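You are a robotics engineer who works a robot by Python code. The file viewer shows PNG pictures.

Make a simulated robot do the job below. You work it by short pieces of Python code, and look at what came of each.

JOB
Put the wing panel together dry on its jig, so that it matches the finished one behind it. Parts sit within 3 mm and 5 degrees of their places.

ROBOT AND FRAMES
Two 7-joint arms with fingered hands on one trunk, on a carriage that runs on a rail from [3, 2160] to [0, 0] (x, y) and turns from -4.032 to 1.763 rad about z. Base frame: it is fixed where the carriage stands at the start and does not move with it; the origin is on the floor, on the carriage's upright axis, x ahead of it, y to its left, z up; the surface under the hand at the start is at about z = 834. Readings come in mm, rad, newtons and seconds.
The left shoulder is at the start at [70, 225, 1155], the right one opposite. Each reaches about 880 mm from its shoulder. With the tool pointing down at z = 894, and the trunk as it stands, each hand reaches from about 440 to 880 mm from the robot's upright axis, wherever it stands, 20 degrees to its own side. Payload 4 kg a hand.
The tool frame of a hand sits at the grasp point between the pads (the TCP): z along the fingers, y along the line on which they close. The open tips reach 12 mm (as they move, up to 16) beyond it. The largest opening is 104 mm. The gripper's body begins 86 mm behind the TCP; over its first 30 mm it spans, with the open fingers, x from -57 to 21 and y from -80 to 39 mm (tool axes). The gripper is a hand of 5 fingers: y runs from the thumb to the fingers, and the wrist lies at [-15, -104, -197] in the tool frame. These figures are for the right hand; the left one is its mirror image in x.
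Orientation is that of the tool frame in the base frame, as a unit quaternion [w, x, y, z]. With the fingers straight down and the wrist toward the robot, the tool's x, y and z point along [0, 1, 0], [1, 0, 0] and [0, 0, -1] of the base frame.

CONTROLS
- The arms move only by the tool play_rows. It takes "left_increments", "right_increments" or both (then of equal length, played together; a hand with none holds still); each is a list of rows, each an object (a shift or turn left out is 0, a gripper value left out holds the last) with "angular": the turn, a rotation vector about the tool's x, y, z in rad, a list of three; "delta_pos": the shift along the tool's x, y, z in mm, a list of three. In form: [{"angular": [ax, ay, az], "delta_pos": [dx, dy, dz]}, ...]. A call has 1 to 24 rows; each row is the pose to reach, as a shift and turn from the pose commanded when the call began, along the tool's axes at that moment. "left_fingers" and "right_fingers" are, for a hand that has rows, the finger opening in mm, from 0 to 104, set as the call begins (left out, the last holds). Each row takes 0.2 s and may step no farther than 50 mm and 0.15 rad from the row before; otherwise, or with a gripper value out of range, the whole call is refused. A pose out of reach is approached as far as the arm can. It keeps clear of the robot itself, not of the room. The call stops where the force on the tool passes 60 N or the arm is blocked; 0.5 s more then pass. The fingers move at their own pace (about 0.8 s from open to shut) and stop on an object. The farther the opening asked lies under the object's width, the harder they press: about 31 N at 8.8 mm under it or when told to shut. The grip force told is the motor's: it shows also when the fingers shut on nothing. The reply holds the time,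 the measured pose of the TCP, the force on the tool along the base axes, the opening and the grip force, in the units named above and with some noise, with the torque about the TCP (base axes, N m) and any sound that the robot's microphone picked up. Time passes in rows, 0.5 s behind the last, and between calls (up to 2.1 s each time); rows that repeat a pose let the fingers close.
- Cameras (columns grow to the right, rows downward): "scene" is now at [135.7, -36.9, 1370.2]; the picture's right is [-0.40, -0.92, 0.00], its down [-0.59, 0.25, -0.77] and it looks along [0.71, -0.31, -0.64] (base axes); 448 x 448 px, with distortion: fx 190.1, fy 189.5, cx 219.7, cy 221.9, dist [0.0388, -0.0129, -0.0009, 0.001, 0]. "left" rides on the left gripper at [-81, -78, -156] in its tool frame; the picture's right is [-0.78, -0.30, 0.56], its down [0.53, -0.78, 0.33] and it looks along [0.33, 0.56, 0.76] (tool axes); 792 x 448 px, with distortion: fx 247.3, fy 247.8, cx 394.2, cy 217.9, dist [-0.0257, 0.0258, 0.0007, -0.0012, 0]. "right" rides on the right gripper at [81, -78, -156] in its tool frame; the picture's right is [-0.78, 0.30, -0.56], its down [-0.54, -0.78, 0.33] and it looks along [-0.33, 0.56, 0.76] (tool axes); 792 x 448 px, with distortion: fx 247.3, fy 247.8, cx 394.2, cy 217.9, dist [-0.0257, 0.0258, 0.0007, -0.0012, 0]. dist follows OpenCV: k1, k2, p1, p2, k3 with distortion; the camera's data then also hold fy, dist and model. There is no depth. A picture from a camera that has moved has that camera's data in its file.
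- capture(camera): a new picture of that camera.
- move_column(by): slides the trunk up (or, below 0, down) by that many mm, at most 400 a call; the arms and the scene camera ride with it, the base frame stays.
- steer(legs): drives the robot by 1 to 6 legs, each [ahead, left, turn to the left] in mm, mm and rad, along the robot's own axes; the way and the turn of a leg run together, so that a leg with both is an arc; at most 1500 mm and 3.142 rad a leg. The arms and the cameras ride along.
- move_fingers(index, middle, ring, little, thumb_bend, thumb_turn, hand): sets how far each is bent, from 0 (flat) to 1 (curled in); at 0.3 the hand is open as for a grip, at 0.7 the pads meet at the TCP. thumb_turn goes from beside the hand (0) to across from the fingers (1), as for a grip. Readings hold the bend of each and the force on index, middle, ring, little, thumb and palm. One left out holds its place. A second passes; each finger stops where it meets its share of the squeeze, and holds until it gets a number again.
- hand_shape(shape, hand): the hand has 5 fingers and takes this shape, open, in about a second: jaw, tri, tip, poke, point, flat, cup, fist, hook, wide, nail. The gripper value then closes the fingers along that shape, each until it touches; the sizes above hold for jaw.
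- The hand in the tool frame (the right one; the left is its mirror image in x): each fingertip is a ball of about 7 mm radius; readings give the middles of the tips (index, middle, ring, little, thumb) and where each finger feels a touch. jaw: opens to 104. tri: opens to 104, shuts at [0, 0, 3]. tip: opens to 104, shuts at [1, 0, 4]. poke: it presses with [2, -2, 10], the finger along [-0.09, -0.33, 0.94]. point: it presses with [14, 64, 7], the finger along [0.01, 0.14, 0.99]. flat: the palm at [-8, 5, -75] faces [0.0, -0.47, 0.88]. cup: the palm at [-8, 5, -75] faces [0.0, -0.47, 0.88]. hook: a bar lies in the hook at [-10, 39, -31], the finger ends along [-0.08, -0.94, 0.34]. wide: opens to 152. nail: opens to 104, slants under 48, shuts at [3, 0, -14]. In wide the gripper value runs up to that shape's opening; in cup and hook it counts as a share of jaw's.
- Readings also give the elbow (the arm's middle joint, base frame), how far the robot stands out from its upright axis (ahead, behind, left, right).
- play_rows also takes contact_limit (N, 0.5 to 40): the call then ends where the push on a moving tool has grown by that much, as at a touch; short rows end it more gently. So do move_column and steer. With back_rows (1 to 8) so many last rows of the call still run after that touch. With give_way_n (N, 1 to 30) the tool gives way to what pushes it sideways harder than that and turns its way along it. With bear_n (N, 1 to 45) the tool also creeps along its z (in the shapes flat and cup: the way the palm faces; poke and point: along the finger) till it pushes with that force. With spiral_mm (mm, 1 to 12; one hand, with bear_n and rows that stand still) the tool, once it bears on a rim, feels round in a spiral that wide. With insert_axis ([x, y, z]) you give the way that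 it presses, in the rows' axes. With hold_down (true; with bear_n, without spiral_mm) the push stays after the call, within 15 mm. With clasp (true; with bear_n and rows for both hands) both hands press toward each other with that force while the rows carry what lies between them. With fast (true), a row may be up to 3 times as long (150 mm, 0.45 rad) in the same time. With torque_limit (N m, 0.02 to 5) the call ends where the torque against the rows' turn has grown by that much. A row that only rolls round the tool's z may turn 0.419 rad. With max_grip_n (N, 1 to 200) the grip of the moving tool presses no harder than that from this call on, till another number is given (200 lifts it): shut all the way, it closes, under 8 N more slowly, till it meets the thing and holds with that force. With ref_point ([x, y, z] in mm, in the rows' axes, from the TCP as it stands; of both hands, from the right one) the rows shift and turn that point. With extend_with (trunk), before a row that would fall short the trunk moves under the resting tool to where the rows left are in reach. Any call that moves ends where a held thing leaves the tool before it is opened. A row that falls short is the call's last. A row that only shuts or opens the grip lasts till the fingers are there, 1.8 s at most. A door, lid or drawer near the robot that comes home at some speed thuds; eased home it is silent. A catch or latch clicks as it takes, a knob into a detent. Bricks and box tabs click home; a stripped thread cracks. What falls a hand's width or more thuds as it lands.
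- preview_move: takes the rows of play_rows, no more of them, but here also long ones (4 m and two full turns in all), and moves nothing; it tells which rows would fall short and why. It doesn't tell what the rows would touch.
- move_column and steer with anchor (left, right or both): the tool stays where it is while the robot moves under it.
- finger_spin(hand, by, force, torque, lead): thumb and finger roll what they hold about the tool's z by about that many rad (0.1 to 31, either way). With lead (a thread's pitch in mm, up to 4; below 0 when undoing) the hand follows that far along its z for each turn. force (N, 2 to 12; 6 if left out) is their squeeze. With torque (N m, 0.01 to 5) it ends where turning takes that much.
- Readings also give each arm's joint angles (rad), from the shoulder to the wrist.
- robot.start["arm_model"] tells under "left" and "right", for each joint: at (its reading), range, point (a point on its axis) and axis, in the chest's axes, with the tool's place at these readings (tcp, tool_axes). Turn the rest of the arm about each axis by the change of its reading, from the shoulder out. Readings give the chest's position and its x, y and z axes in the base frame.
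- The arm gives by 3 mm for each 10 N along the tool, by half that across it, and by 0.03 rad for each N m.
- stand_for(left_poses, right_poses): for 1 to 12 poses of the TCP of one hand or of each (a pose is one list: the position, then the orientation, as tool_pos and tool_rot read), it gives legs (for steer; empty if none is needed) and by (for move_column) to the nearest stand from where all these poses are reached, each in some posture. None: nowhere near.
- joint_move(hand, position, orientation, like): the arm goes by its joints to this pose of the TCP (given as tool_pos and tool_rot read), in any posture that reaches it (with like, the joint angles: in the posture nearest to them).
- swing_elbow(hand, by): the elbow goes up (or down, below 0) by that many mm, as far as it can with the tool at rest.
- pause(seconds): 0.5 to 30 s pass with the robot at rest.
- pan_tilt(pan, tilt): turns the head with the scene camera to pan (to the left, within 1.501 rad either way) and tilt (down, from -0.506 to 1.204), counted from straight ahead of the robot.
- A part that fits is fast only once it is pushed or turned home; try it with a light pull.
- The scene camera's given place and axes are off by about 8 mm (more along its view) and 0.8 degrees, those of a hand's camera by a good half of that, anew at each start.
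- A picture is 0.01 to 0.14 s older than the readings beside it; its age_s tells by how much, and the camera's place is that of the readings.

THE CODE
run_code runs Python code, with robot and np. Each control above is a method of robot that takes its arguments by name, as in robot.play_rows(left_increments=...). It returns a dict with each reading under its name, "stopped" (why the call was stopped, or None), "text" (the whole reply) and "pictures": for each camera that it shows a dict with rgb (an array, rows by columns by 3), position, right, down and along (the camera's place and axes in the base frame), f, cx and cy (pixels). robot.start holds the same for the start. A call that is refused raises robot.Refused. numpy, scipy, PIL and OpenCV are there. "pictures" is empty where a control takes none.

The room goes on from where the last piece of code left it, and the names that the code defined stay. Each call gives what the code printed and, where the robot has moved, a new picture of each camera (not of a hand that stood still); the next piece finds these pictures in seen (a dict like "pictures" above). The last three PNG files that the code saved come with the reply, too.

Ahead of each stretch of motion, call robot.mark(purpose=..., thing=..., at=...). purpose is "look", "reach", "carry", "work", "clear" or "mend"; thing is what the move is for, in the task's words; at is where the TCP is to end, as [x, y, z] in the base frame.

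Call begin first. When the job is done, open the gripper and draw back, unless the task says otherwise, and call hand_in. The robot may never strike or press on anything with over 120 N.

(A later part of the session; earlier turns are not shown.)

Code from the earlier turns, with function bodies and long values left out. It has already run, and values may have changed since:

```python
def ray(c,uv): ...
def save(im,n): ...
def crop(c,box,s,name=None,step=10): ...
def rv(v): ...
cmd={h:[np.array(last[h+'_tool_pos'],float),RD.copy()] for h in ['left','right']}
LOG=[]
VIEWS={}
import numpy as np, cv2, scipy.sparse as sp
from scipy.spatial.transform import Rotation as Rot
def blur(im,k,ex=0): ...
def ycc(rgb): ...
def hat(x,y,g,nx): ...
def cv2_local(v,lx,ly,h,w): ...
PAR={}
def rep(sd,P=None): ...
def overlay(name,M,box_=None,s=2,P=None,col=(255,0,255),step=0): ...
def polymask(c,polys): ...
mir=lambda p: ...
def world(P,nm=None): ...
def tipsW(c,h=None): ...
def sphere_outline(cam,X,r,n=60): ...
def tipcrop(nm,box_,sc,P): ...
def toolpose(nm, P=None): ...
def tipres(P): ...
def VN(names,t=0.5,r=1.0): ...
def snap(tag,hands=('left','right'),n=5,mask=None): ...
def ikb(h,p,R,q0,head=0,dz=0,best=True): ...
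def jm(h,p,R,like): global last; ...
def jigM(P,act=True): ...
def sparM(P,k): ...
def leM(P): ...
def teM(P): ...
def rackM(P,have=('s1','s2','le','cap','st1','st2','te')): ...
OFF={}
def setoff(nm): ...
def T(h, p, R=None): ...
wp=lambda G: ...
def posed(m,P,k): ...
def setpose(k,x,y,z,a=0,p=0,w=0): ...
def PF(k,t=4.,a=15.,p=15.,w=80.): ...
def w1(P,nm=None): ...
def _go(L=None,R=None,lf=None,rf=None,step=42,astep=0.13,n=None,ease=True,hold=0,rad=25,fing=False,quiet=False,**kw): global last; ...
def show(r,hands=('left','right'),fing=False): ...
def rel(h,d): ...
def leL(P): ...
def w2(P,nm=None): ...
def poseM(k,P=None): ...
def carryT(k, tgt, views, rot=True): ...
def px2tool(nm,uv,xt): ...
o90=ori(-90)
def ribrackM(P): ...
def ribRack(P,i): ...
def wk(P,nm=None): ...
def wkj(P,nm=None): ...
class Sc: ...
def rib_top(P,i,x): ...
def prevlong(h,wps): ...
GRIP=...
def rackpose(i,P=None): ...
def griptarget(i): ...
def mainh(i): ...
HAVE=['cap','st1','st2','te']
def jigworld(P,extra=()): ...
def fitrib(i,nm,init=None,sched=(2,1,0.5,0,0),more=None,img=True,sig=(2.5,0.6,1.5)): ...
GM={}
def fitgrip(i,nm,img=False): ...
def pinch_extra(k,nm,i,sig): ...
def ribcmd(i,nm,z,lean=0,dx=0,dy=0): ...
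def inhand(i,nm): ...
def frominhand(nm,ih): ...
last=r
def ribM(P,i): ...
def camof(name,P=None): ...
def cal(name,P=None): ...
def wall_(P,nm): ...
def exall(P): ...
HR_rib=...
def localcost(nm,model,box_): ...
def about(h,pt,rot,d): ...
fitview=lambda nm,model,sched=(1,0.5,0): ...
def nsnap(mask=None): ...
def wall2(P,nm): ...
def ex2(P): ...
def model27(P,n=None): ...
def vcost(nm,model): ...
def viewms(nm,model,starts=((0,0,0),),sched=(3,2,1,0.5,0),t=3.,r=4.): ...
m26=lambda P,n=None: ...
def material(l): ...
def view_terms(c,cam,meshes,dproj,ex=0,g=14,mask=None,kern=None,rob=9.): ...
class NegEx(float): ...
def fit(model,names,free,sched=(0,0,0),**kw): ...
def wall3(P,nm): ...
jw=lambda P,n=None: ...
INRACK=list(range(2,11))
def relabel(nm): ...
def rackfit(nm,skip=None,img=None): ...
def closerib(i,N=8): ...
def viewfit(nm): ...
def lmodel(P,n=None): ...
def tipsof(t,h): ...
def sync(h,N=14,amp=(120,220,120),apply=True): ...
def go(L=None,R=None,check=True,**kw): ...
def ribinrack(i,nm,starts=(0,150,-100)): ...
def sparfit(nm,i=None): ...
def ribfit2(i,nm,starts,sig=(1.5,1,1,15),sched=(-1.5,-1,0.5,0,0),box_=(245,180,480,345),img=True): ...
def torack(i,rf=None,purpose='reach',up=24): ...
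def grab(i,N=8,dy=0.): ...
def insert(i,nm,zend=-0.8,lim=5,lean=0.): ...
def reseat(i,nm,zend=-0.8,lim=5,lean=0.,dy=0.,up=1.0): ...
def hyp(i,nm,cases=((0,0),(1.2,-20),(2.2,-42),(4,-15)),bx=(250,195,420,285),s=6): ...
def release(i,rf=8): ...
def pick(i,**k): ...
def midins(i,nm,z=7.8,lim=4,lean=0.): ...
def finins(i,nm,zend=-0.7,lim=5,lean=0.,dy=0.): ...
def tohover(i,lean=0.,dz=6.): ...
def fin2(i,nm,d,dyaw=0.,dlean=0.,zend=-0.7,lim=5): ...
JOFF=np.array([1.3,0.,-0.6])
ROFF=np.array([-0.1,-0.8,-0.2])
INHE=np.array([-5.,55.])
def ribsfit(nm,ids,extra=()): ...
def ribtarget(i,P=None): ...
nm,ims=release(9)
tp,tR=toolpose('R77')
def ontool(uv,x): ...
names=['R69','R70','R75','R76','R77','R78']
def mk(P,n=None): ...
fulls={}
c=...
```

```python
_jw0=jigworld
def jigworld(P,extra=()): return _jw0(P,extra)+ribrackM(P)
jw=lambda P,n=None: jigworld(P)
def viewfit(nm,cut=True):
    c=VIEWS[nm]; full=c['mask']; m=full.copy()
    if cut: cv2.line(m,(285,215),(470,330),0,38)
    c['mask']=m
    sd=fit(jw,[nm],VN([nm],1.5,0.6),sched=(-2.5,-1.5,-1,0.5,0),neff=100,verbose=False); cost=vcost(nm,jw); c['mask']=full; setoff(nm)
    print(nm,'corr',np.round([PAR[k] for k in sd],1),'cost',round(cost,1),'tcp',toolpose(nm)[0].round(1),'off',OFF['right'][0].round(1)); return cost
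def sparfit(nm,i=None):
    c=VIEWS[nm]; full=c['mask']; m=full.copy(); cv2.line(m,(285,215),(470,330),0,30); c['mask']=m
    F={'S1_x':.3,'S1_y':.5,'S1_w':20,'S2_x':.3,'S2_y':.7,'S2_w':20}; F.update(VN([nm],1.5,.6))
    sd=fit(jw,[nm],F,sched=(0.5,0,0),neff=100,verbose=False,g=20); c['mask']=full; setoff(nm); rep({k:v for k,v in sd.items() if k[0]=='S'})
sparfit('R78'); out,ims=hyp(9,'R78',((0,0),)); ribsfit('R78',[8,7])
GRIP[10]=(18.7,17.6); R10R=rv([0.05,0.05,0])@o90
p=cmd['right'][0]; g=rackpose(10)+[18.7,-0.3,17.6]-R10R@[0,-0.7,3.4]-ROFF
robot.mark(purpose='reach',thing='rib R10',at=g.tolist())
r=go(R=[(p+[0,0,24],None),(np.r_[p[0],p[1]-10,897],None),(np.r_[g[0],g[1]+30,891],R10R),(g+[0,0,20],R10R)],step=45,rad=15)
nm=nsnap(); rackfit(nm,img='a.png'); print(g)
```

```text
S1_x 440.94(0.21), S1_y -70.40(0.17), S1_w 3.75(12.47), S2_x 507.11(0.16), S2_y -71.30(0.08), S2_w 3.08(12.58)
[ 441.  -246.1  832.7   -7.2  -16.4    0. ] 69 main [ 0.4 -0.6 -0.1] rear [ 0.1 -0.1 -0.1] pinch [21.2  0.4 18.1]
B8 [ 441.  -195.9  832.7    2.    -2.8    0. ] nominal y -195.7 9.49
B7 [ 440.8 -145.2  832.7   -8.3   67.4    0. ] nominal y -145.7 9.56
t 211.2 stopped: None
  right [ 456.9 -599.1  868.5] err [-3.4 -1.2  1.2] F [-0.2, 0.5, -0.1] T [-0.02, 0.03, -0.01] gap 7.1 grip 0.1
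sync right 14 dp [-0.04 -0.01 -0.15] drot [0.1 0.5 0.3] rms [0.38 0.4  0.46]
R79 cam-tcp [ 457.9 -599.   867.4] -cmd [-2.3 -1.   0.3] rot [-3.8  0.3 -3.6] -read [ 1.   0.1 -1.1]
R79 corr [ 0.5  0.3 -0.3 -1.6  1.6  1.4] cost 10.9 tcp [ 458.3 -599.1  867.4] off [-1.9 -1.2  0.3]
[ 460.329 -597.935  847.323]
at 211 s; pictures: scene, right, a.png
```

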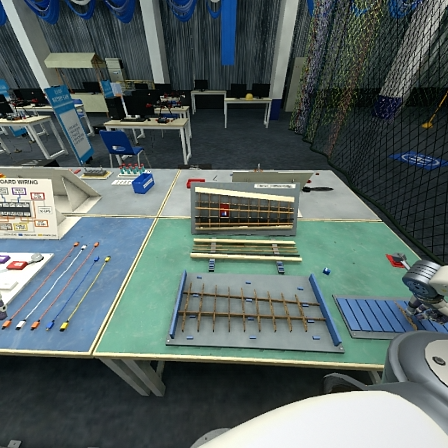

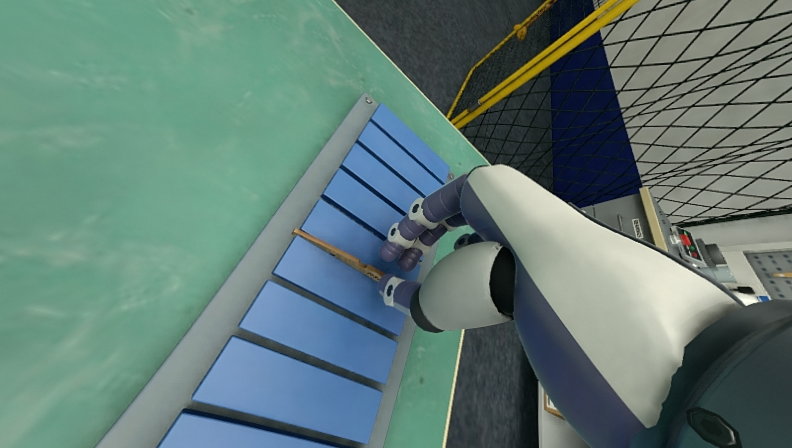

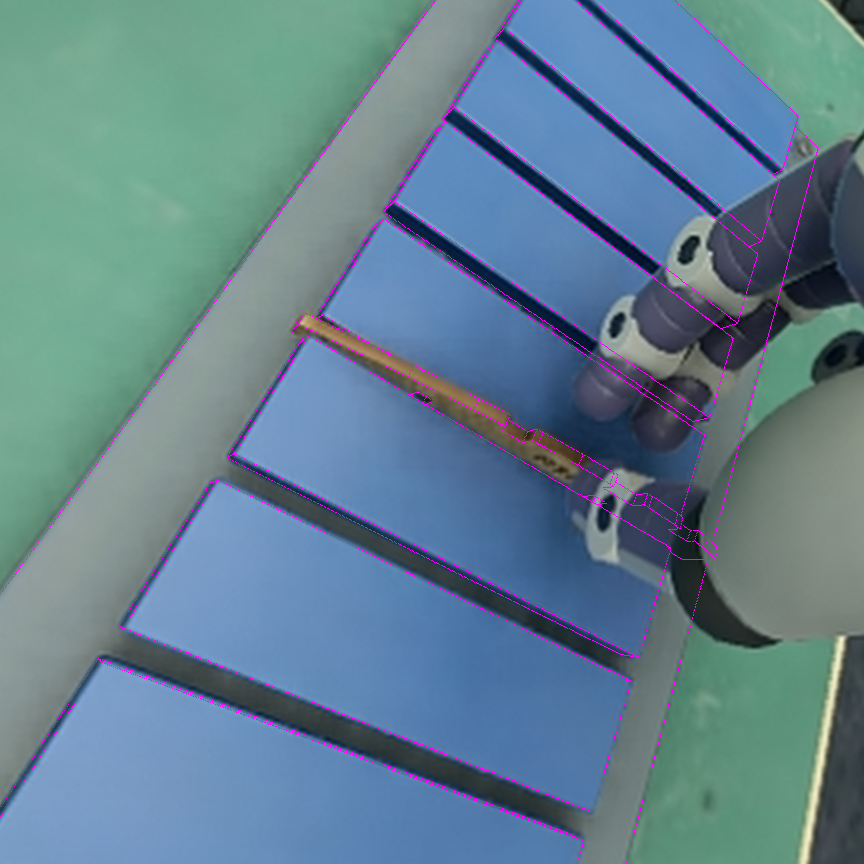

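```python
t=(g+[0.8,0.1,0],R10R); robot.mark(purpose='reach',thing='rib R10',at=t[0].tolist())
r=go(R=[(t[0]+[0,0,14],R10R),t],step=5,contact_limit=3,rad=2,fing=True)
nm=closerib(10); print(rib_top(PAR,10,GM[10][0][0]+np.array([-8.5,0,8.5])))
```

```text
t 213.5 stopped: stopped in row 6 (right hand): the force on the tool changed by as much as 
  right [ 460.8 -598.4  849.6] err [-0.3 -0.6 -0. ] F [-1.1, -0.3, 0.9] T [0.03, -0.03, -0.03] gap 7.3 grip 0.0
    ff [0.1, 0.1, 0.0, 0.1, 0.1, 0.0] tips [[8.8, 10.2, 4.1], [-9.2, 11.1, 4.6], [0.1, -11.6, 3.1]]
sync right 20 dp [-0.04 -0.25 -1.14] drot [-0.3  0.3 -1.3] rms [0.35 0.57 0.45]
t 214.6 stopped: None
  right [ 460.8 -598.5  849.5] err [-0.3 -0.4  1. ] F [-0.2, -0.14, 0.29] T [-0.01, 0.02, 0.0] gap 0.9 grip 7.7
    ff [3.4, 3.1, 0.0, 0.1, 6.7, 0.1] tips [[8.8, 6.8, 3.1], [-9.1, 7.5, 4.2], [0.5, -7.2, 3.7]]
   right_touch : [[8.3, 2.1, 3.4], [-9.9, 1.9, 3.4], None, None, [-0.2, -0.7, 4.4]]
sync right 14 dp [-0.19 -0.   -0.14] drot [0.8 0.2 1. ] rms [0.42 0.4  0.59]
R80 cam-tcp [ 462.2 -599.7  848.5] -cmd [ 1.3 -1.6  0.2] rot [-6.1 -0.3 -2.6] -read [ 1.4 -1.2 -1. ]
R80 corr [-0.7  0.6 -0.4 -1.3  0.1 -1.1] cost 10.0 tcp [ 461.4 -599.2  848.2] off [ 0.5 -1.1 -0.1]
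grip at [19.9 -0.8 18.7] [  0.    0.  -50.2]
[21.281 20.698 19.68 ]
at 215 s; pictures: scene, right, a.png
```

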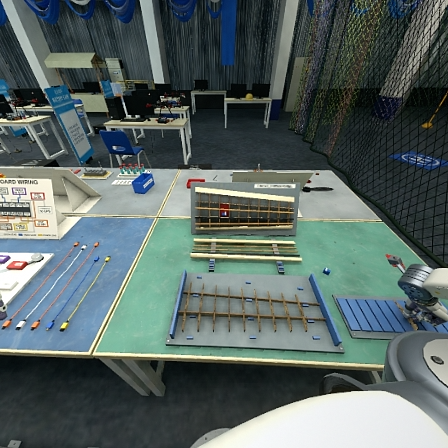

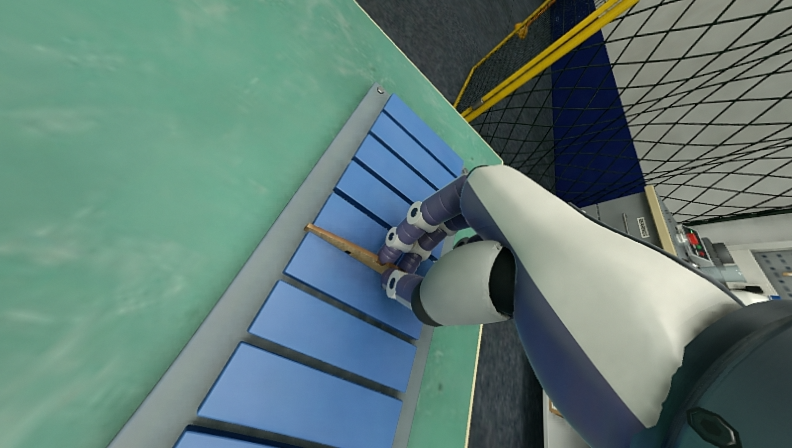

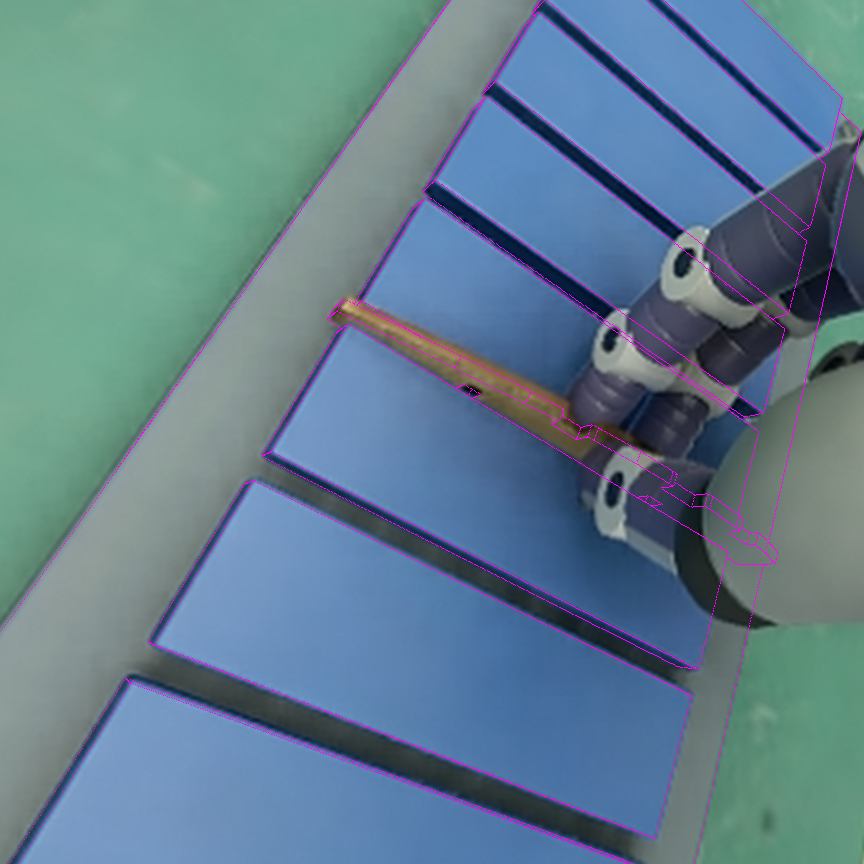

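```python
def tohover(i,lean=0.,dz=6.):
    tg,yw=ribtarget(i); g=GM[i][0]; Rr=rv([0,0,yw*1e-3])@rv([lean*1e-3,0,0]); Rin=lambda da: rv([0,0,(INHE[0]+da)*1e-3])@rv([INHE[1]*1e-3,0,0])@rv([0,GM[i][1][2]*1e-3,0])
    Rh=Rr@Rin(0).T@o90
    tcp=tg+[0,0,max(mainh(i),14)+dz]+Rr@(g+[0,0.,-0.2])-Rh@np.array([0,-0.7,3.4]); hov=tcp-JOFF
    robot.mark(purpose='carry',thing='rib R%d'%i,at=hov.tolist())
    p=cmd['right'][0]; zt=833+47+g[2]+3.4-JOFF[2]
    r=go(R=[rel('right',[0,0,22]),(np.r_[p[0],p[1]+20,zt+2],None),(np.r_[hov[0],hov[1],zt+1],Rh),(hov,Rh)],step=45,rad=14,fing=True)
    nm=nsnap(HR_rib); viewfit(nm); sparfit(nm)
    tp,tR=toolpose(nm); starts=[]
    for da in (0,-70,70):
        Rr=tR@o90.T@Rin(da); starts.append(list(tp+tR@np.array([0,-0.7,3.4])-Rr@g)+list(Rot.from_matrix(Rr).as_euler('ZXY')*1e3))
    ribfit2(i,nm,starts,sig=(1.,0.8,0.8,6),sched=(-2,-1.5,-1,0.5,0,0)); return nm
INRACK.remove(10); INHE=np.array([10.,65.]); JOFF=np.array([0.5,-0.3,-0.6]); nm=tohover(10,dz=7)
```

```text
t 217.3 stopped: None
  right [ 459.4 -295.3  877.1] err [-0.8  0.7 -0.4] F [0.3, -0.2, 0.9] T [-0.02, 0.01, 0.02] gap 1.2 grip 8.0
    ff [3.5, 3.5, 0.0, 0.0, 6.9, 0.0] tips [[8.8, 6.8, 3.1], [-8.8, 6.7, 3.0], [0.1, -7.3, 1.5]]
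   right_touch : [[9.0, 2.0, 3.3], [-9.1, 2.0, 3.0], None, None, [-0.7, -1.0, 2.4]]
sync right 14 dp [ 0.01 -0.14 -0.38] drot [-1.1 -0.5  0.1] rms [0.54 0.46 0.53]
R81 cam-tcp [ 460.1 -297.   877. ] -cmd [-0.2 -0.9 -0.1] rot [ 2.1  1.7 -1.3] -read [ 0.7 -1.7 -0.1]
R81 corr [ 0.6  0.1 -0.4 -1.8  0.5 -0.1] cost 8.4 tcp [ 460.6 -297.2  876.7] off [ 0.4 -1.  -0.3]
S1_x 441.06(0.20), S1_y -70.47(0.18), S1_w 8.06(13.36), S2_x 507.24(0.16), S2_y -71.38(0.09), S2_w -3.43(12.57)
  [ 440.2 -297.1  855.6  -24.     7.1    1. ] 747
  [ 440.2 -297.1  855.6  -23.8    5.2    1.3] 744
  [ 440.1 -297.   855.5  -25.9    7.5    0.8] 750
pinch [20.3  1.  18. ] in hand [  7.  71. -50.] main err [-0.53 -1.67 22.77] rear err [-0.71 -2.03 22.74]
at 217 s; pictures: scene, right, a.png
```

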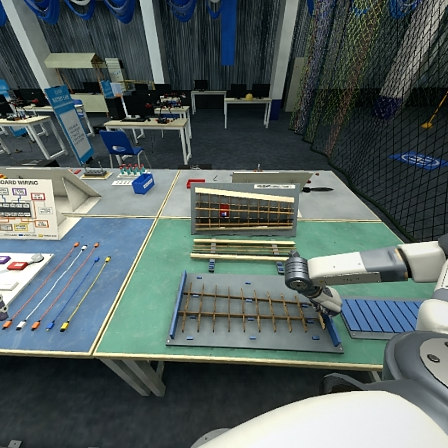

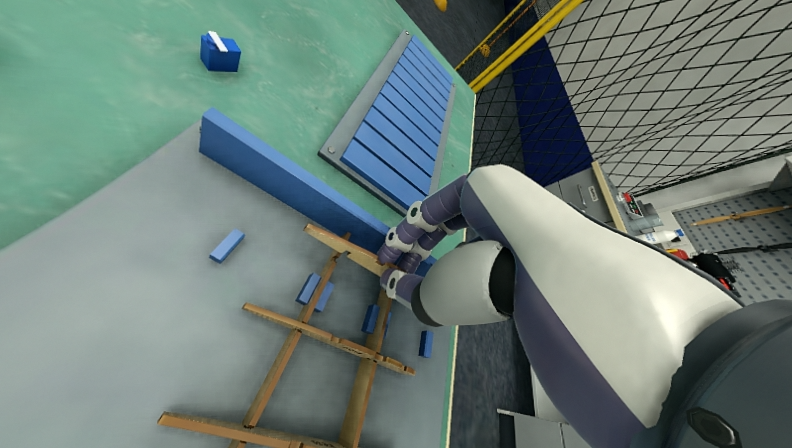

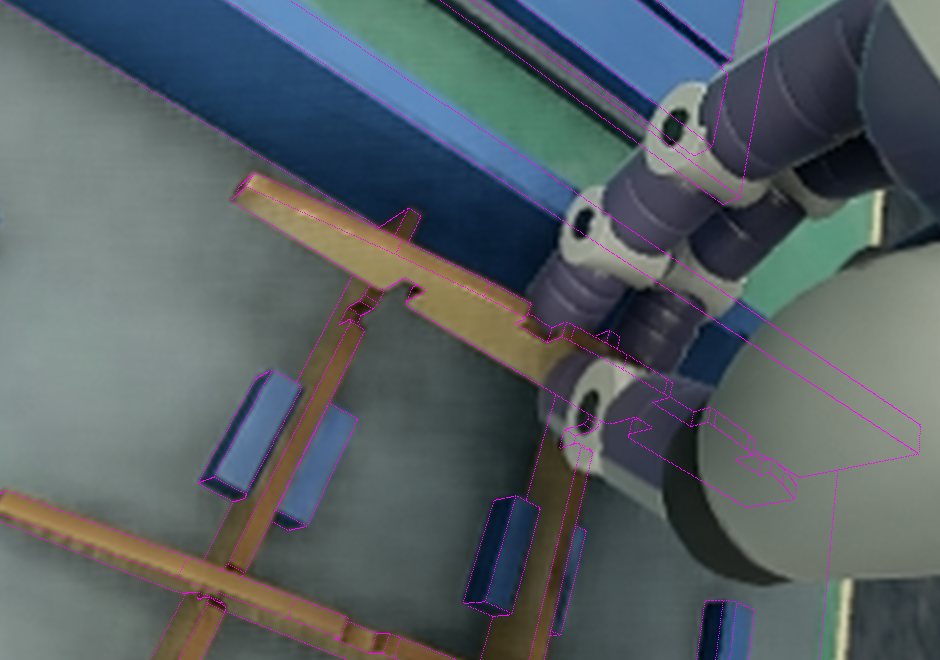

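```python
JEND=np.array([0.6,-0.6,-0.5]); nm=midins(10,nm,z=7.8,lean=-10)
```

```text
t 219.0 stopped: stopped in row 6 (right hand): the force on the tool changed by as much as 
  right [ 460.7 -293.7  864.1] err [-0.1  0.5 -0. ] F [-0.2, 1.2, 0.4] T [-0.02, 0.0, -0.02] gap 2.0 grip 8.5
    ff [3.1, 6.0, 0.1, 0.0, 7.1, 0.0] tips [[9.5, 6.4, 3.0], [-9.5, 6.0, 2.9], [-0.2, -8.2, 1.8]]
   right_touch : [[9.1, 0.9, 3.4], [-9.8, 1.2, 3.1], None, None, [-1.1, -2.0, 3.0]]
sync right 20 dp [0.2  0.97 0.31] drot [-2.9  2.6 -2.9] rms [0.53 0.35 0.44]
R82 cam-tcp [ 460.8 -294.2  863.7] -cmd [-0.2 -1.  -0.7] rot [-0.8  0.7 -2.1] -read [ 0.1 -0.5 -0.4]
R82 corr [ 1.2  1.1  0.2 -0.2 -0.  -0.1] cost 9.0 tcp [ 462.  -293.1  864. ] off [ 1.   0.1 -0.5]
S1_x 441.34(0.22), S1_y -70.24(0.24), S1_w 36.58(13.11), S2_x 507.33(0.16), S2_y -71.21(0.08), S2_w -3.80(12.59)
  [ 441.6 -292.5  842.4  -65.4  -42.    -3.1] 705
  [ 441.5 -292.5  842.3  -65.9  -39.5   -3.1] 705
pinch [20.4  0.4 18.4] in hand [-38.  47. -50.] main err [0.28 3.07 9.53] rear err [0.42 0.54 9.73]
at 219 s; pictures: scene, right, a.png
```

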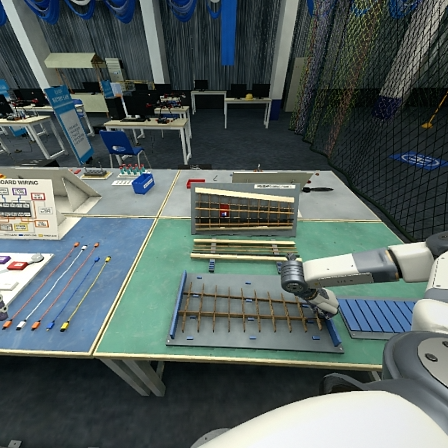

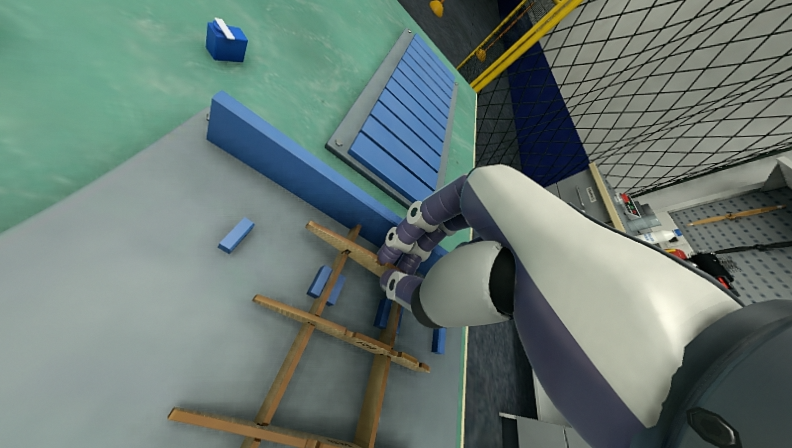

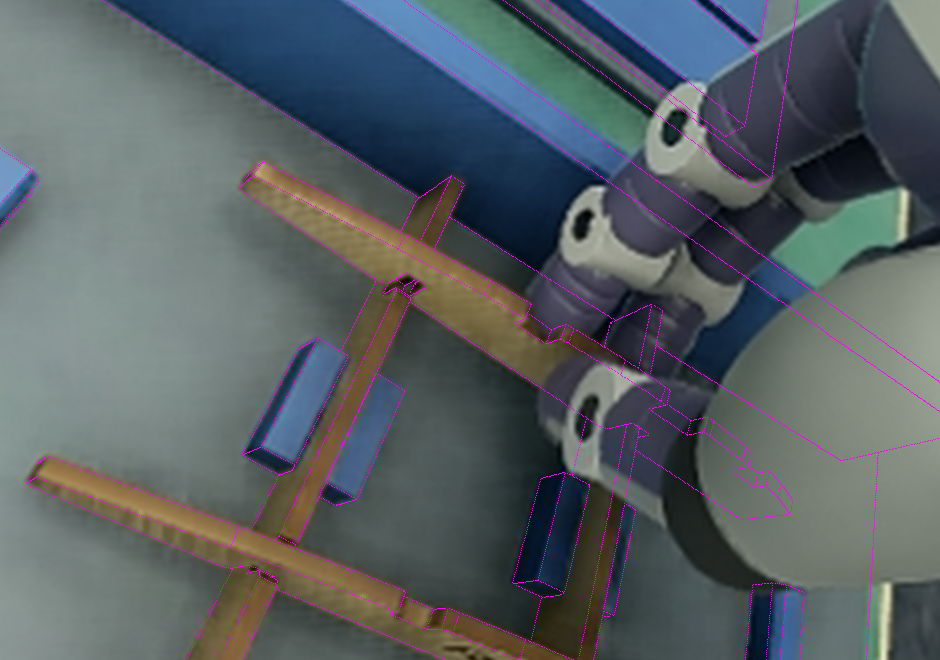

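```python
ih81=None
def ribpose_lean(i,z,lam,hl=9.5,dy=0.,dx=0.):
    tg,yw=ribtarget(i); Rr=rv([0,0,yw*1e-3])@rv([lam*1e-3,0,0]); o=tg+[dx,dy,z+hl]-Rr@[0,0,hl]; return o,Rr,yw
o,Rr,yw=ribpose_lean(10,8.5,-155,hl=7.5,dy=0.1); print(o,yw)
Rin=rv([0,0,-0.015])@rv([0.060,0,0])@rv([0,-0.050,0]); Rh=Rr@Rin.T@o90
tcp=o+Rr@np.array([20.4,0.7,18.2])-Rh@np.array([0,-0.7,3.4]); t=(tcp-np.array([0.7,-0.5,-0.4]),Rh); print(t[0]-cmd['right'][0],Rot.from_matrix(Rh@cmd['right'][1].T).as_rotvec()*1e3)
robot.mark(purpose='carry',thing='rib R10',at=(t[0]-[0,0,5]).tolist())
pm=cmd['right'][0]+[0,0.5,1.]
r=go(R=[(pm,rv([-0.07,0,0])@cmd['right'][1]),t],step=2,astep=0.04,contact_limit=5,rad=0.5,hold=1,fing=True)
nm=nsnap(HR_rib); viewfit(nm); sparfit(nm); tp,tR=toolpose(nm); starts=[]
for da in (0,-30,30):
    Rr=tR@o90.T@rv([0,0,da*1e-3])@Rin; starts.append(list(tp+tR@np.array([0,-0.7,3.4])-Rr@[20.4,0.7,18.2])+list(Rot.from_matrix(Rr).as_euler('ZXY')*1e3))
ribfit2(10,nm,starts,sig=(1.,1,0.8,6))
```

```text
[ 441.082 -296.312  841.306] -20.012734757784493
[ 0.052  0.556 -1.375] [-129.445    5.054   20.908]
t 220.3 stopped: None
  right [ 460.5 -292.8  863.7] err [-0.5 -0.1  0.7] F [-0.1, 0.3, -0.5] T [-0.01, -0.05, -0.02] gap 2.1 grip 7.7
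    ff [3.1, 3.3, 0.0, 0.1, 6.3, 0.0] tips [[9.5, 6.4, 3.0], [-9.7, 6.9, 3.9], [-1.1, -6.3, 1.6]]
   right_touch : [[8.9, 1.4, 2.6], [-9.2, 0.9, 2.9], None, None, [-0.8, -2.3, 4.3]]
sync right 14 dp [ 0.09  0.23 -0.03] drot [ 0.3 -0.1  1.5] rms [0.56 0.39 0.5 ]
R83 cam-tcp [ 461.2 -293.6  862.6] -cmd [ 0.  -1.1 -0.4] rot [ 0.7 -2.  -4. ] -read [ 0.7 -0.8 -1.1]
R83 corr [ 1.6  1.   0.   0.1 -0.5 -0.7] cost 9.5 tcp [ 462.7 -292.5  862.6] off [ 1.6 -0.  -0.4]
S1_x 440.97(0.22), S1_y -70.28(0.39), S1_w 5.80(13.62), S2_x 507.31(0.15), S2_y -70.80(0.09), S2_w -7.24(12.14)
  [ 442.3 -295.8  841.8   -4.7 -148.9    1.2] 863
  [ 442.2 -295.7  841.8   -5.6 -141.7    1. ] 862
  [ 442.3 -295.8  841.8   -4.2 -149.2    1.3] 858
pinch [20.2  0.7 18.2] in hand [  4.  62. -50.] main err [1.68 0.62 8.87] rear err [1.36 0.9  8.84]
at 220 s; pictures: scene, right, a.png
```

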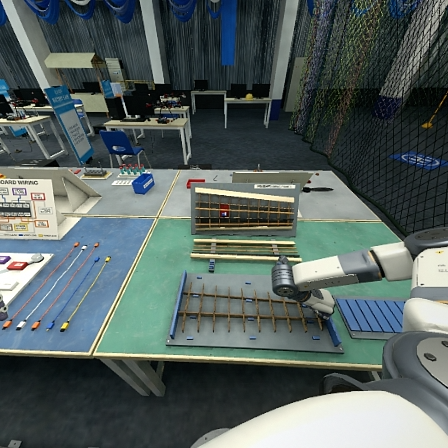

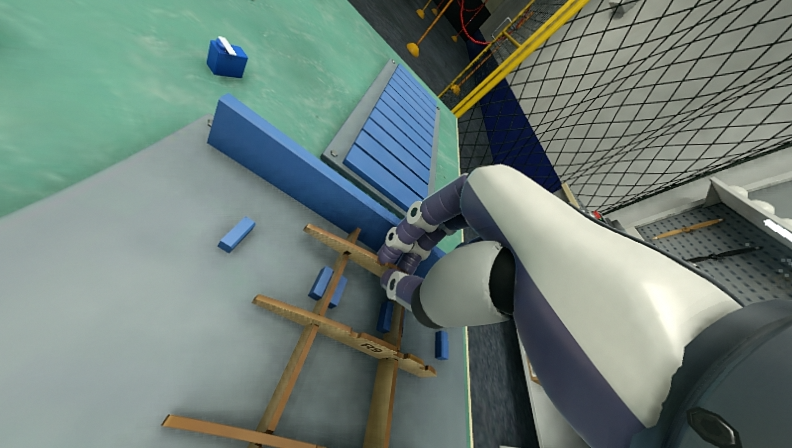

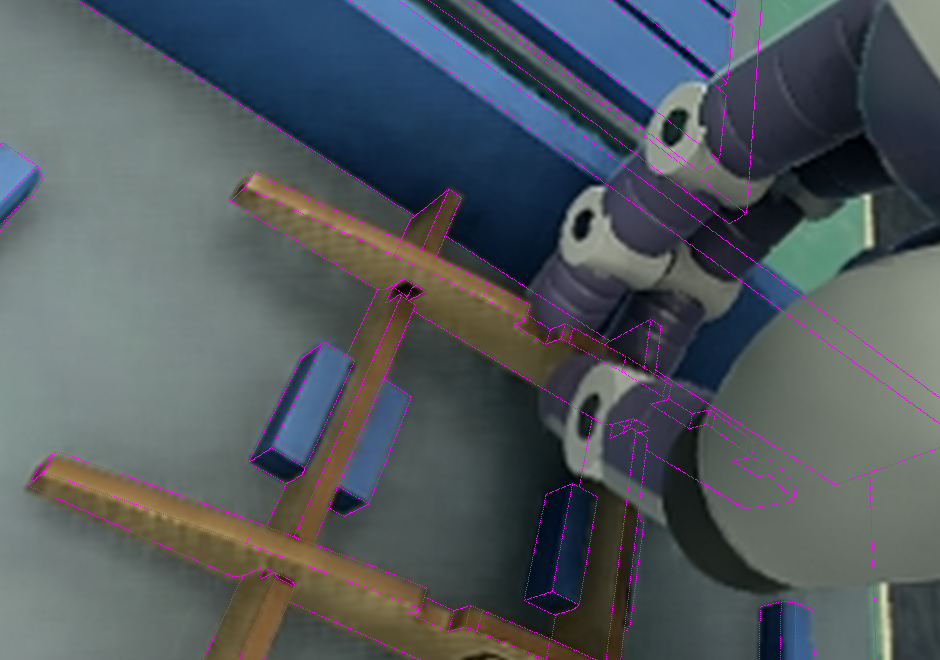

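```python
ih=inhand(10,nm); p,R=cmd['right']; R1=rv([-0.01,0,-0.003])@R
t1=(p+[-1.0,-0.6,-1.0],R1); t2=(p+[-1.0,-0.75,-6.3],R1)
robot.mark(purpose='carry',thing='rib R10',at=t2[0].tolist())
r=go(R=[t1,t2],step=1.6,contact_limit=5,rad=0.3,hold=1,fing=True)
nm=nsnap(HR_rib); viewfit(nm); sparfit(nm); s0=np.array(frominhand(nm,ih))
ribfit2(10,nm,[s0,s0+[0,0.7,0,-25,0,0]],sig=(1.,1,0.8,10)); save(crop(VIEWS[nm],(295,210,405,290),9),'b.png')
```

```text
t 222.4 stopped: stopped in row 7 (right hand): the force on the tool changed by as much as 
  right [ 460.5 -292.8  858.4] err [ 0.4  0.4 -0. ] F [-0.6, 3.0, -0.3] T [-0.01, -0.01, 0.02] gap 2.1 grip 8.5
    ff [2.8, 8.1, 0.0, 0.0, 7.1, 0.1] tips [[9.5, 6.4, 3.0], [-8.8, 5.8, 3.1], [-1.1, -6.3, 1.6]]
   right_touch : [[9.4, 1.2, 2.9], [-8.7, 0.8, 3.0], None, None, [-1.3, -2.4, 3.0]]
sync right 20 dp [-0.38  0.3  -0.66] drot [-0.9 -0.1  0.5] rms [0.47 0.37 0.54]
R84 cam-tcp [ 461.1 -292.9  857. ] -cmd [ 1.4 -0.  -0.8] rot [-0.2 -1.2 -1. ] -read [ 0.6 -0.1 -1.4]
R84 corr [ 0.1 -0.1  0.7 -0.1  0.4  0.4] cost 9.2 tcp [ 461.2 -293.   857.7] off [ 1.5 -0.2 -0. ]
S1_x 440.94(0.21), S1_y -70.34(0.38), S1_w 0.80(13.50), S2_x 507.33(0.14), S2_y -70.67(0.09), S2_w -6.08(11.46)
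  [ 440.9 -296.6  836.4  -10.1 -167.3    1.2] 819
  [ 440.8 -296.6  836.5  -10.1 -168.5    1.2] 817
pinch [20.2  0.6 18.3] in hand [ -3.  56. -50.] main err [0.25 0.08 3.56] rear err [-0.16 -0.14  3.53]
at 222 s; pictures: scene, right, a.png, b.png
```

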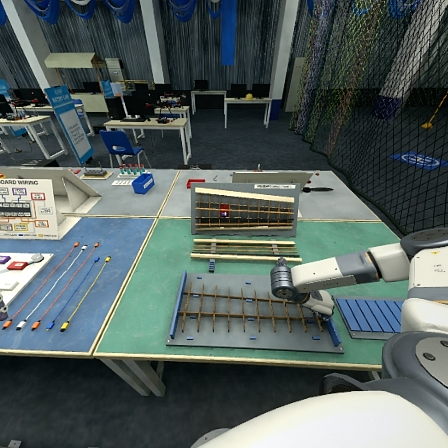

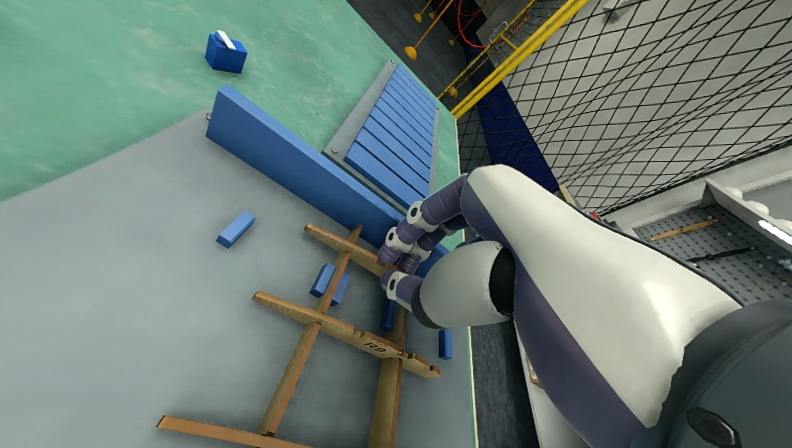

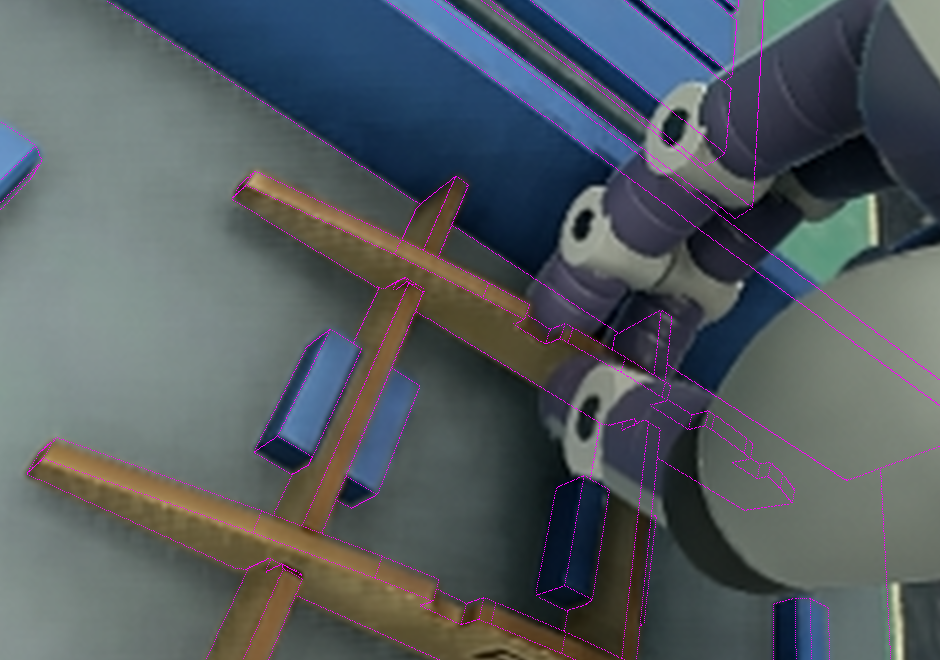

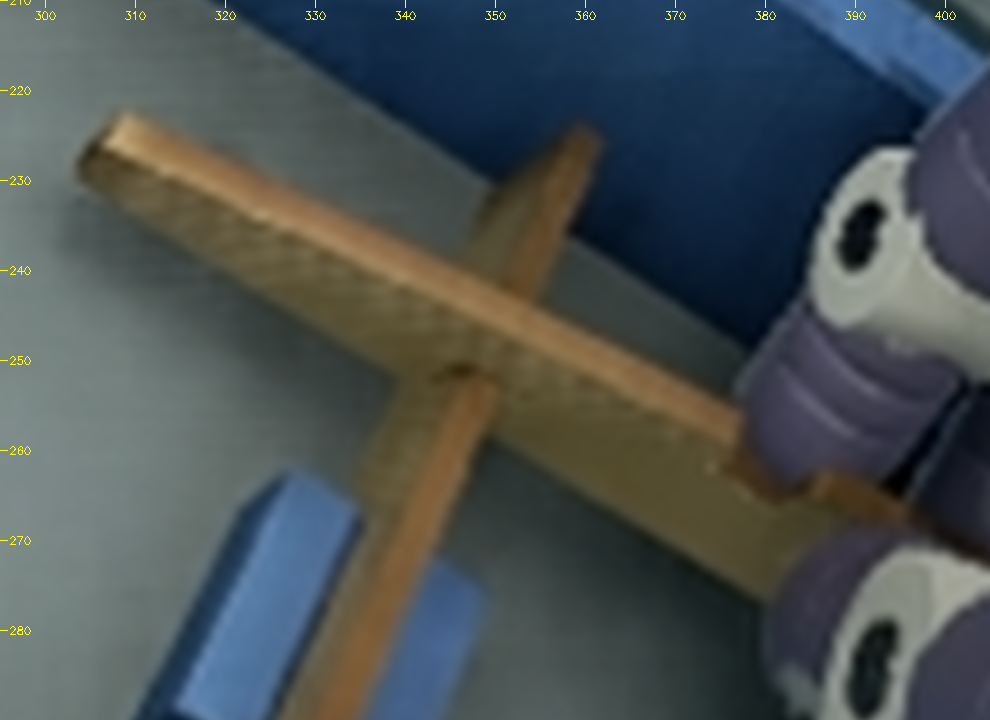

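```python
robot.mark(purpose='clear',thing='rib R10',at=(cmd['right'][0]+[0,1.2,0]).tolist())
r=go(R=rel('right',[0,1.2,0]),rf=5,n=1,hold=1,fing=True)
nm=nsnap(HR_rib); viewfit(nm); sparfit(nm); ribsfit(nm,[9,8])
i=10;k='B10'; tg,yw=ribtarget(10)
def lm(P,n=None):
    M=jigM(P,False)+posed(sparM(P,1),P,'S1')+posed(sparM(P,2),P,'S2')
    for m in M: m.act=False
    return M+posed(ribM(P,10),P,k)
res=[]
for z in (0,3.5):
  for lam in (0,-80,-160):
    setpose(k,tg[0],tg[1]+lam*.01,tg[2]+z,yw,lam,0)
    sd=fit(lm,[nm],{k+'_x':2,k+'_y':2,k+'_a':30,k+'_p':100},sched=(-1.5,-1,0.5,0,0),neff=100,verbose=False,g=20)
    v=[PAR[k+'_'+a] for a in 'xyzapw']; c_=localcost(nm,lm,(295,210,400,290)); print(np.round(v,1),round(c_)); res.append((c_,v))
setpose(k,*min(res)[1]); save(overlay(nm,jigworld(PAR,[10]),(240,200,450,400),5),'a.png'); save(crop(VIEWS[nm],(295,210,405,290),9),'b.png')
```

```text
t 223.3 stopped: None
  right [ 461.2 -291.6  858.4] err [1.5 0.1 0.7] F [-0.6, 1.2, -0.1] T [-0.07, 0.0, -0.01] gap 3.9 grip 0.1
    ff [0.2, 2.5, 0.0, 0.1, 0.4, 0.0] tips [[8.8, 7.2, 4.1], [-8.7, 7.7, 3.6], [-1.8, -9.3, 2.5]]
   right_touch : [None, [-7.7, 30.7, -6.2], None, None, [-0.4, -2.5, 2.5]]
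sync right 14 dp [ 0.4  -0.26 -0.04] drot [-0.4 -1.  -0.6] rms [0.61 0.57 0.56]
R85 cam-tcp [ 459.6 -292.7  856.5] -cmd [-0.5 -0.8 -1.2] rot [ 0.6  0.5 -0.6] -read [-1.6 -1.1 -1.9]
R85 corr [ 2.1  0.6  1.3  1.  -0.2  0.4] cost 9.4 tcp [ 461.7 -292.   857.7] off [ 1.6 -0.1  0. ]
S1_x 441.05(0.22), S1_y -70.35(0.42), S1_w 4.70(13.48), S2_x 507.36(0.15), S2_y -70.68(0.08), S2_w 0.45(11.83)
B9 [ 441.1 -245.6  832.7   -7.4  -20.9    0. ] nominal y -245.7 8.59
B8 [ 441.  -195.4  832.7   -8.7  -22.2    0. ] nominal y -195.7 8.41
[ 439.6 -300.5  832.7   -9.2 -292.     0. ] 85
[ 439.9 -300.6  832.7   -8.  -294.7    0. ] 73
[ 440.6 -300.8  832.7   -5.7 -302.2    0. ] 62
[ 441.1 -298.3  836.2   -3.7 -307.1    0. ] 58
[ 441.1 -298.4  836.2   -4.  -313.9    0. ] 53
[ 441.1 -298.5  836.2   -3.9 -315.4    0. ] 54
at 223 s; pictures: scene, a.png, b.png
```

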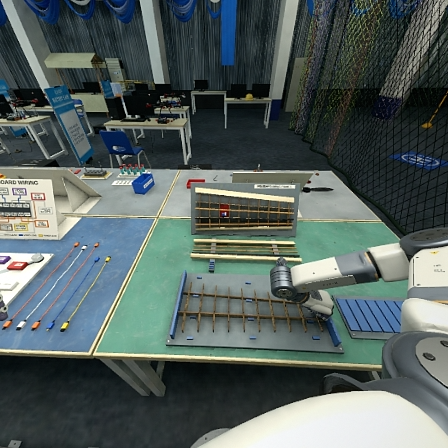

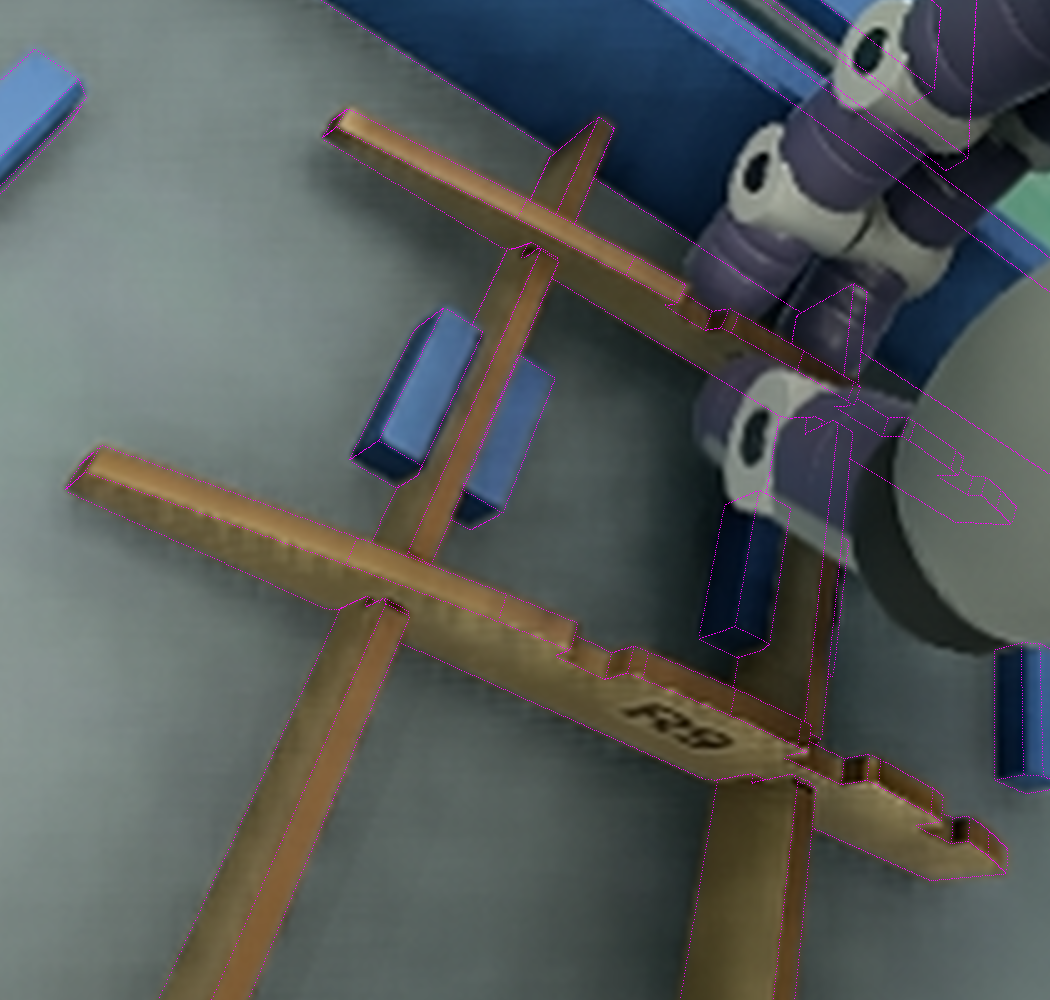

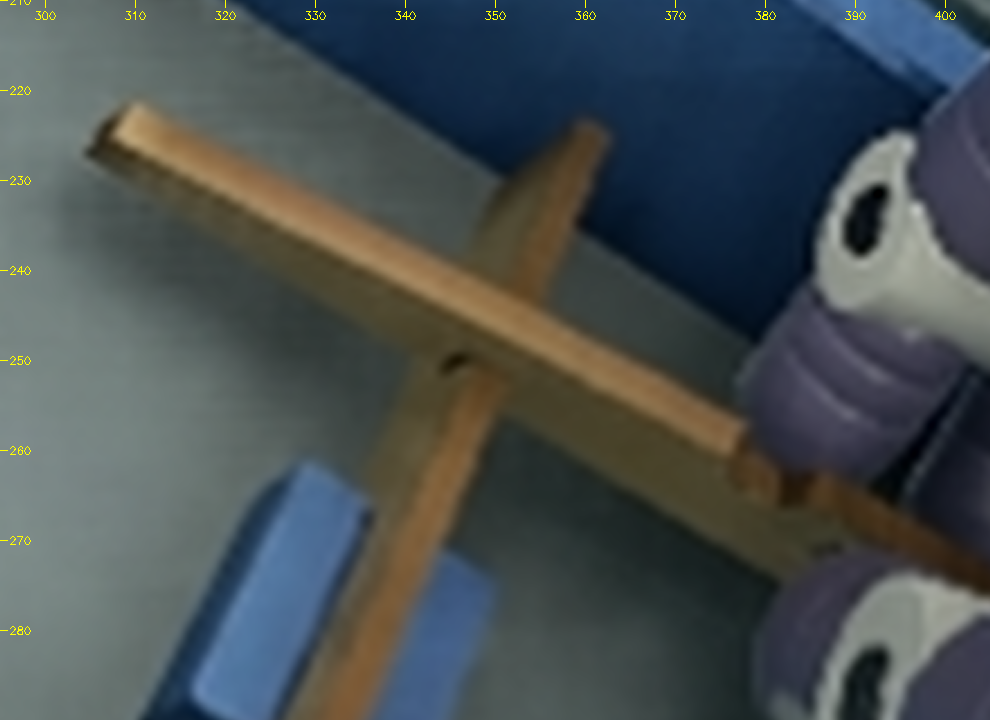

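```python
robot.mark(purpose='clear',thing='rib R10',at=(cmd['right'][0]+[0,1,16]).tolist())
p,R=cmd['right']; loc=lambda d:{'delta_pos':[float(x) for x in R.T@np.array(d,float)]}
r=robot.play_rows(right_increments=[loc([0,0.8,0]),loc([0,1.5,1]),loc([0,1.8,5]),loc([0,1.5,11]),loc([0,1,16])],right_fingers=10); last=r; LOG.append(({}, {}, {k:v for k,v in r.items() if k!='pictures'}))
cmd['right'][0]=p+[0,1,16]; show(r,['right'],True); sync('right')
nm=nsnap(); viewfit(nm); sparfit(nm)
def r10fit(nm,zs=(0,2,3.5),lams=(0,-150,-300)):
    res=[]; k='B10'; tg,yw=ribtarget(10)
    for z in zs:
      for lam in lams:
        setpose(k,tg[0],tg[1]+lam*.01,tg[2]+z,yw,lam,0)
        sd=fit(lm,[nm],{k+'_x':2,k+'_y':2,k+'_a':30,k+'_p':100},sched=(-1.5,-1,0.5,0,0),neff=100,verbose=False,g=20)
        v=[PAR[k+'_'+a] for a in 'xyzapw']; p_,R_=poseM(k); c_=localcost(nm,lm,(250,190,420,330)); print(np.round(v,1),round(c_),'slot y err',((p_+R_@[0,0,9.5])[1]-tg[1]).round(1),((p_+R_@[53,0,9.5])[1]-tg[1]-yw*.053).round(1)); res.append((c_,v))
    setpose(k,*min(res)[1])
r10fit(nm); save(overlay(nm,jigworld(PAR,[10]),(240,200,450,400),5),'a.png'); save(crop(VIEWS[nm],(285,220,405,310),9),'b.png')
```

```text
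t 225.1 stopped: None
  right [ 459.6 -291.5  874.3] err [-0.5 -0.6  0.6] F [0.3, 1.2, -0.4] T [-0.01, 0.01, 0.0] gap 11.2 grip 0.1
    ff [0.0, 0.0, 0.0, 0.1, 0.1, 0.0] tips [[9.0, 12.0, 4.0], [-8.5, 11.9, 3.9], [-0.3, -12.2, 2.5]]
sync right 14 dp [-0.15  0.29 -0.14] drot [0.3 1.1 0.6] rms [0.44 0.59 0.41]
R86 cam-tcp [ 460.4 -291.8  872.5] -cmd [ 0.4 -1.1 -1.1] rot [ 1.4 -2.2 -1.3] -read [ 0.8 -0.3 -1.8]
R86 corr [ 1.   0.2  0.6  0.7  0.4 -0.4] cost 9.1 tcp [ 461.3 -291.5  873. ] off [ 1.3 -0.8 -0.6]
S1_x 441.10(0.21), S1_y -70.24(0.38), S1_w 5.81(13.67), S2_x 507.31(0.16), S2_y -70.59(0.07), S2_w -6.48(12.45)
[ 441.2 -296.3  832.7   -6.8 -123.6    0. ] 55 slot y err 0.1 0.2
[ 441.2 -296.4  832.7   -5.7 -126.7    0. ] 53 slot y err 0.0 0.2
[ 441.2 -296.5  832.7   -5.2 -135.3    0. ] 54 slot y err -0.0 0.1
[ 441.8 -295.2  834.7   -5.6 -132.     0. ] 60 slot y err 1.3 1.5
[ 442.1 -295.3  834.7   -4.7 -144.9    0. ] 62 slot y err 1.3 1.5
[ 442.1 -295.5  834.7   -3.  -153.8    0. ] 63 slot y err 1.2 1.4
[ 441.9 -294.3  836.2   -5.1 -138.8    0. ] 61 slot y err 2.3 2.5
[ 442.1 -294.4  836.2   -3.8 -148.4    0. ] 62 slot y err 2.2 2.4
[ 442.2 -294.9  836.2    0.4 -162.8    0. ] 69 slot y err 1.9 2.4
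at 225 s; pictures: scene, right, a.png, b.png
```

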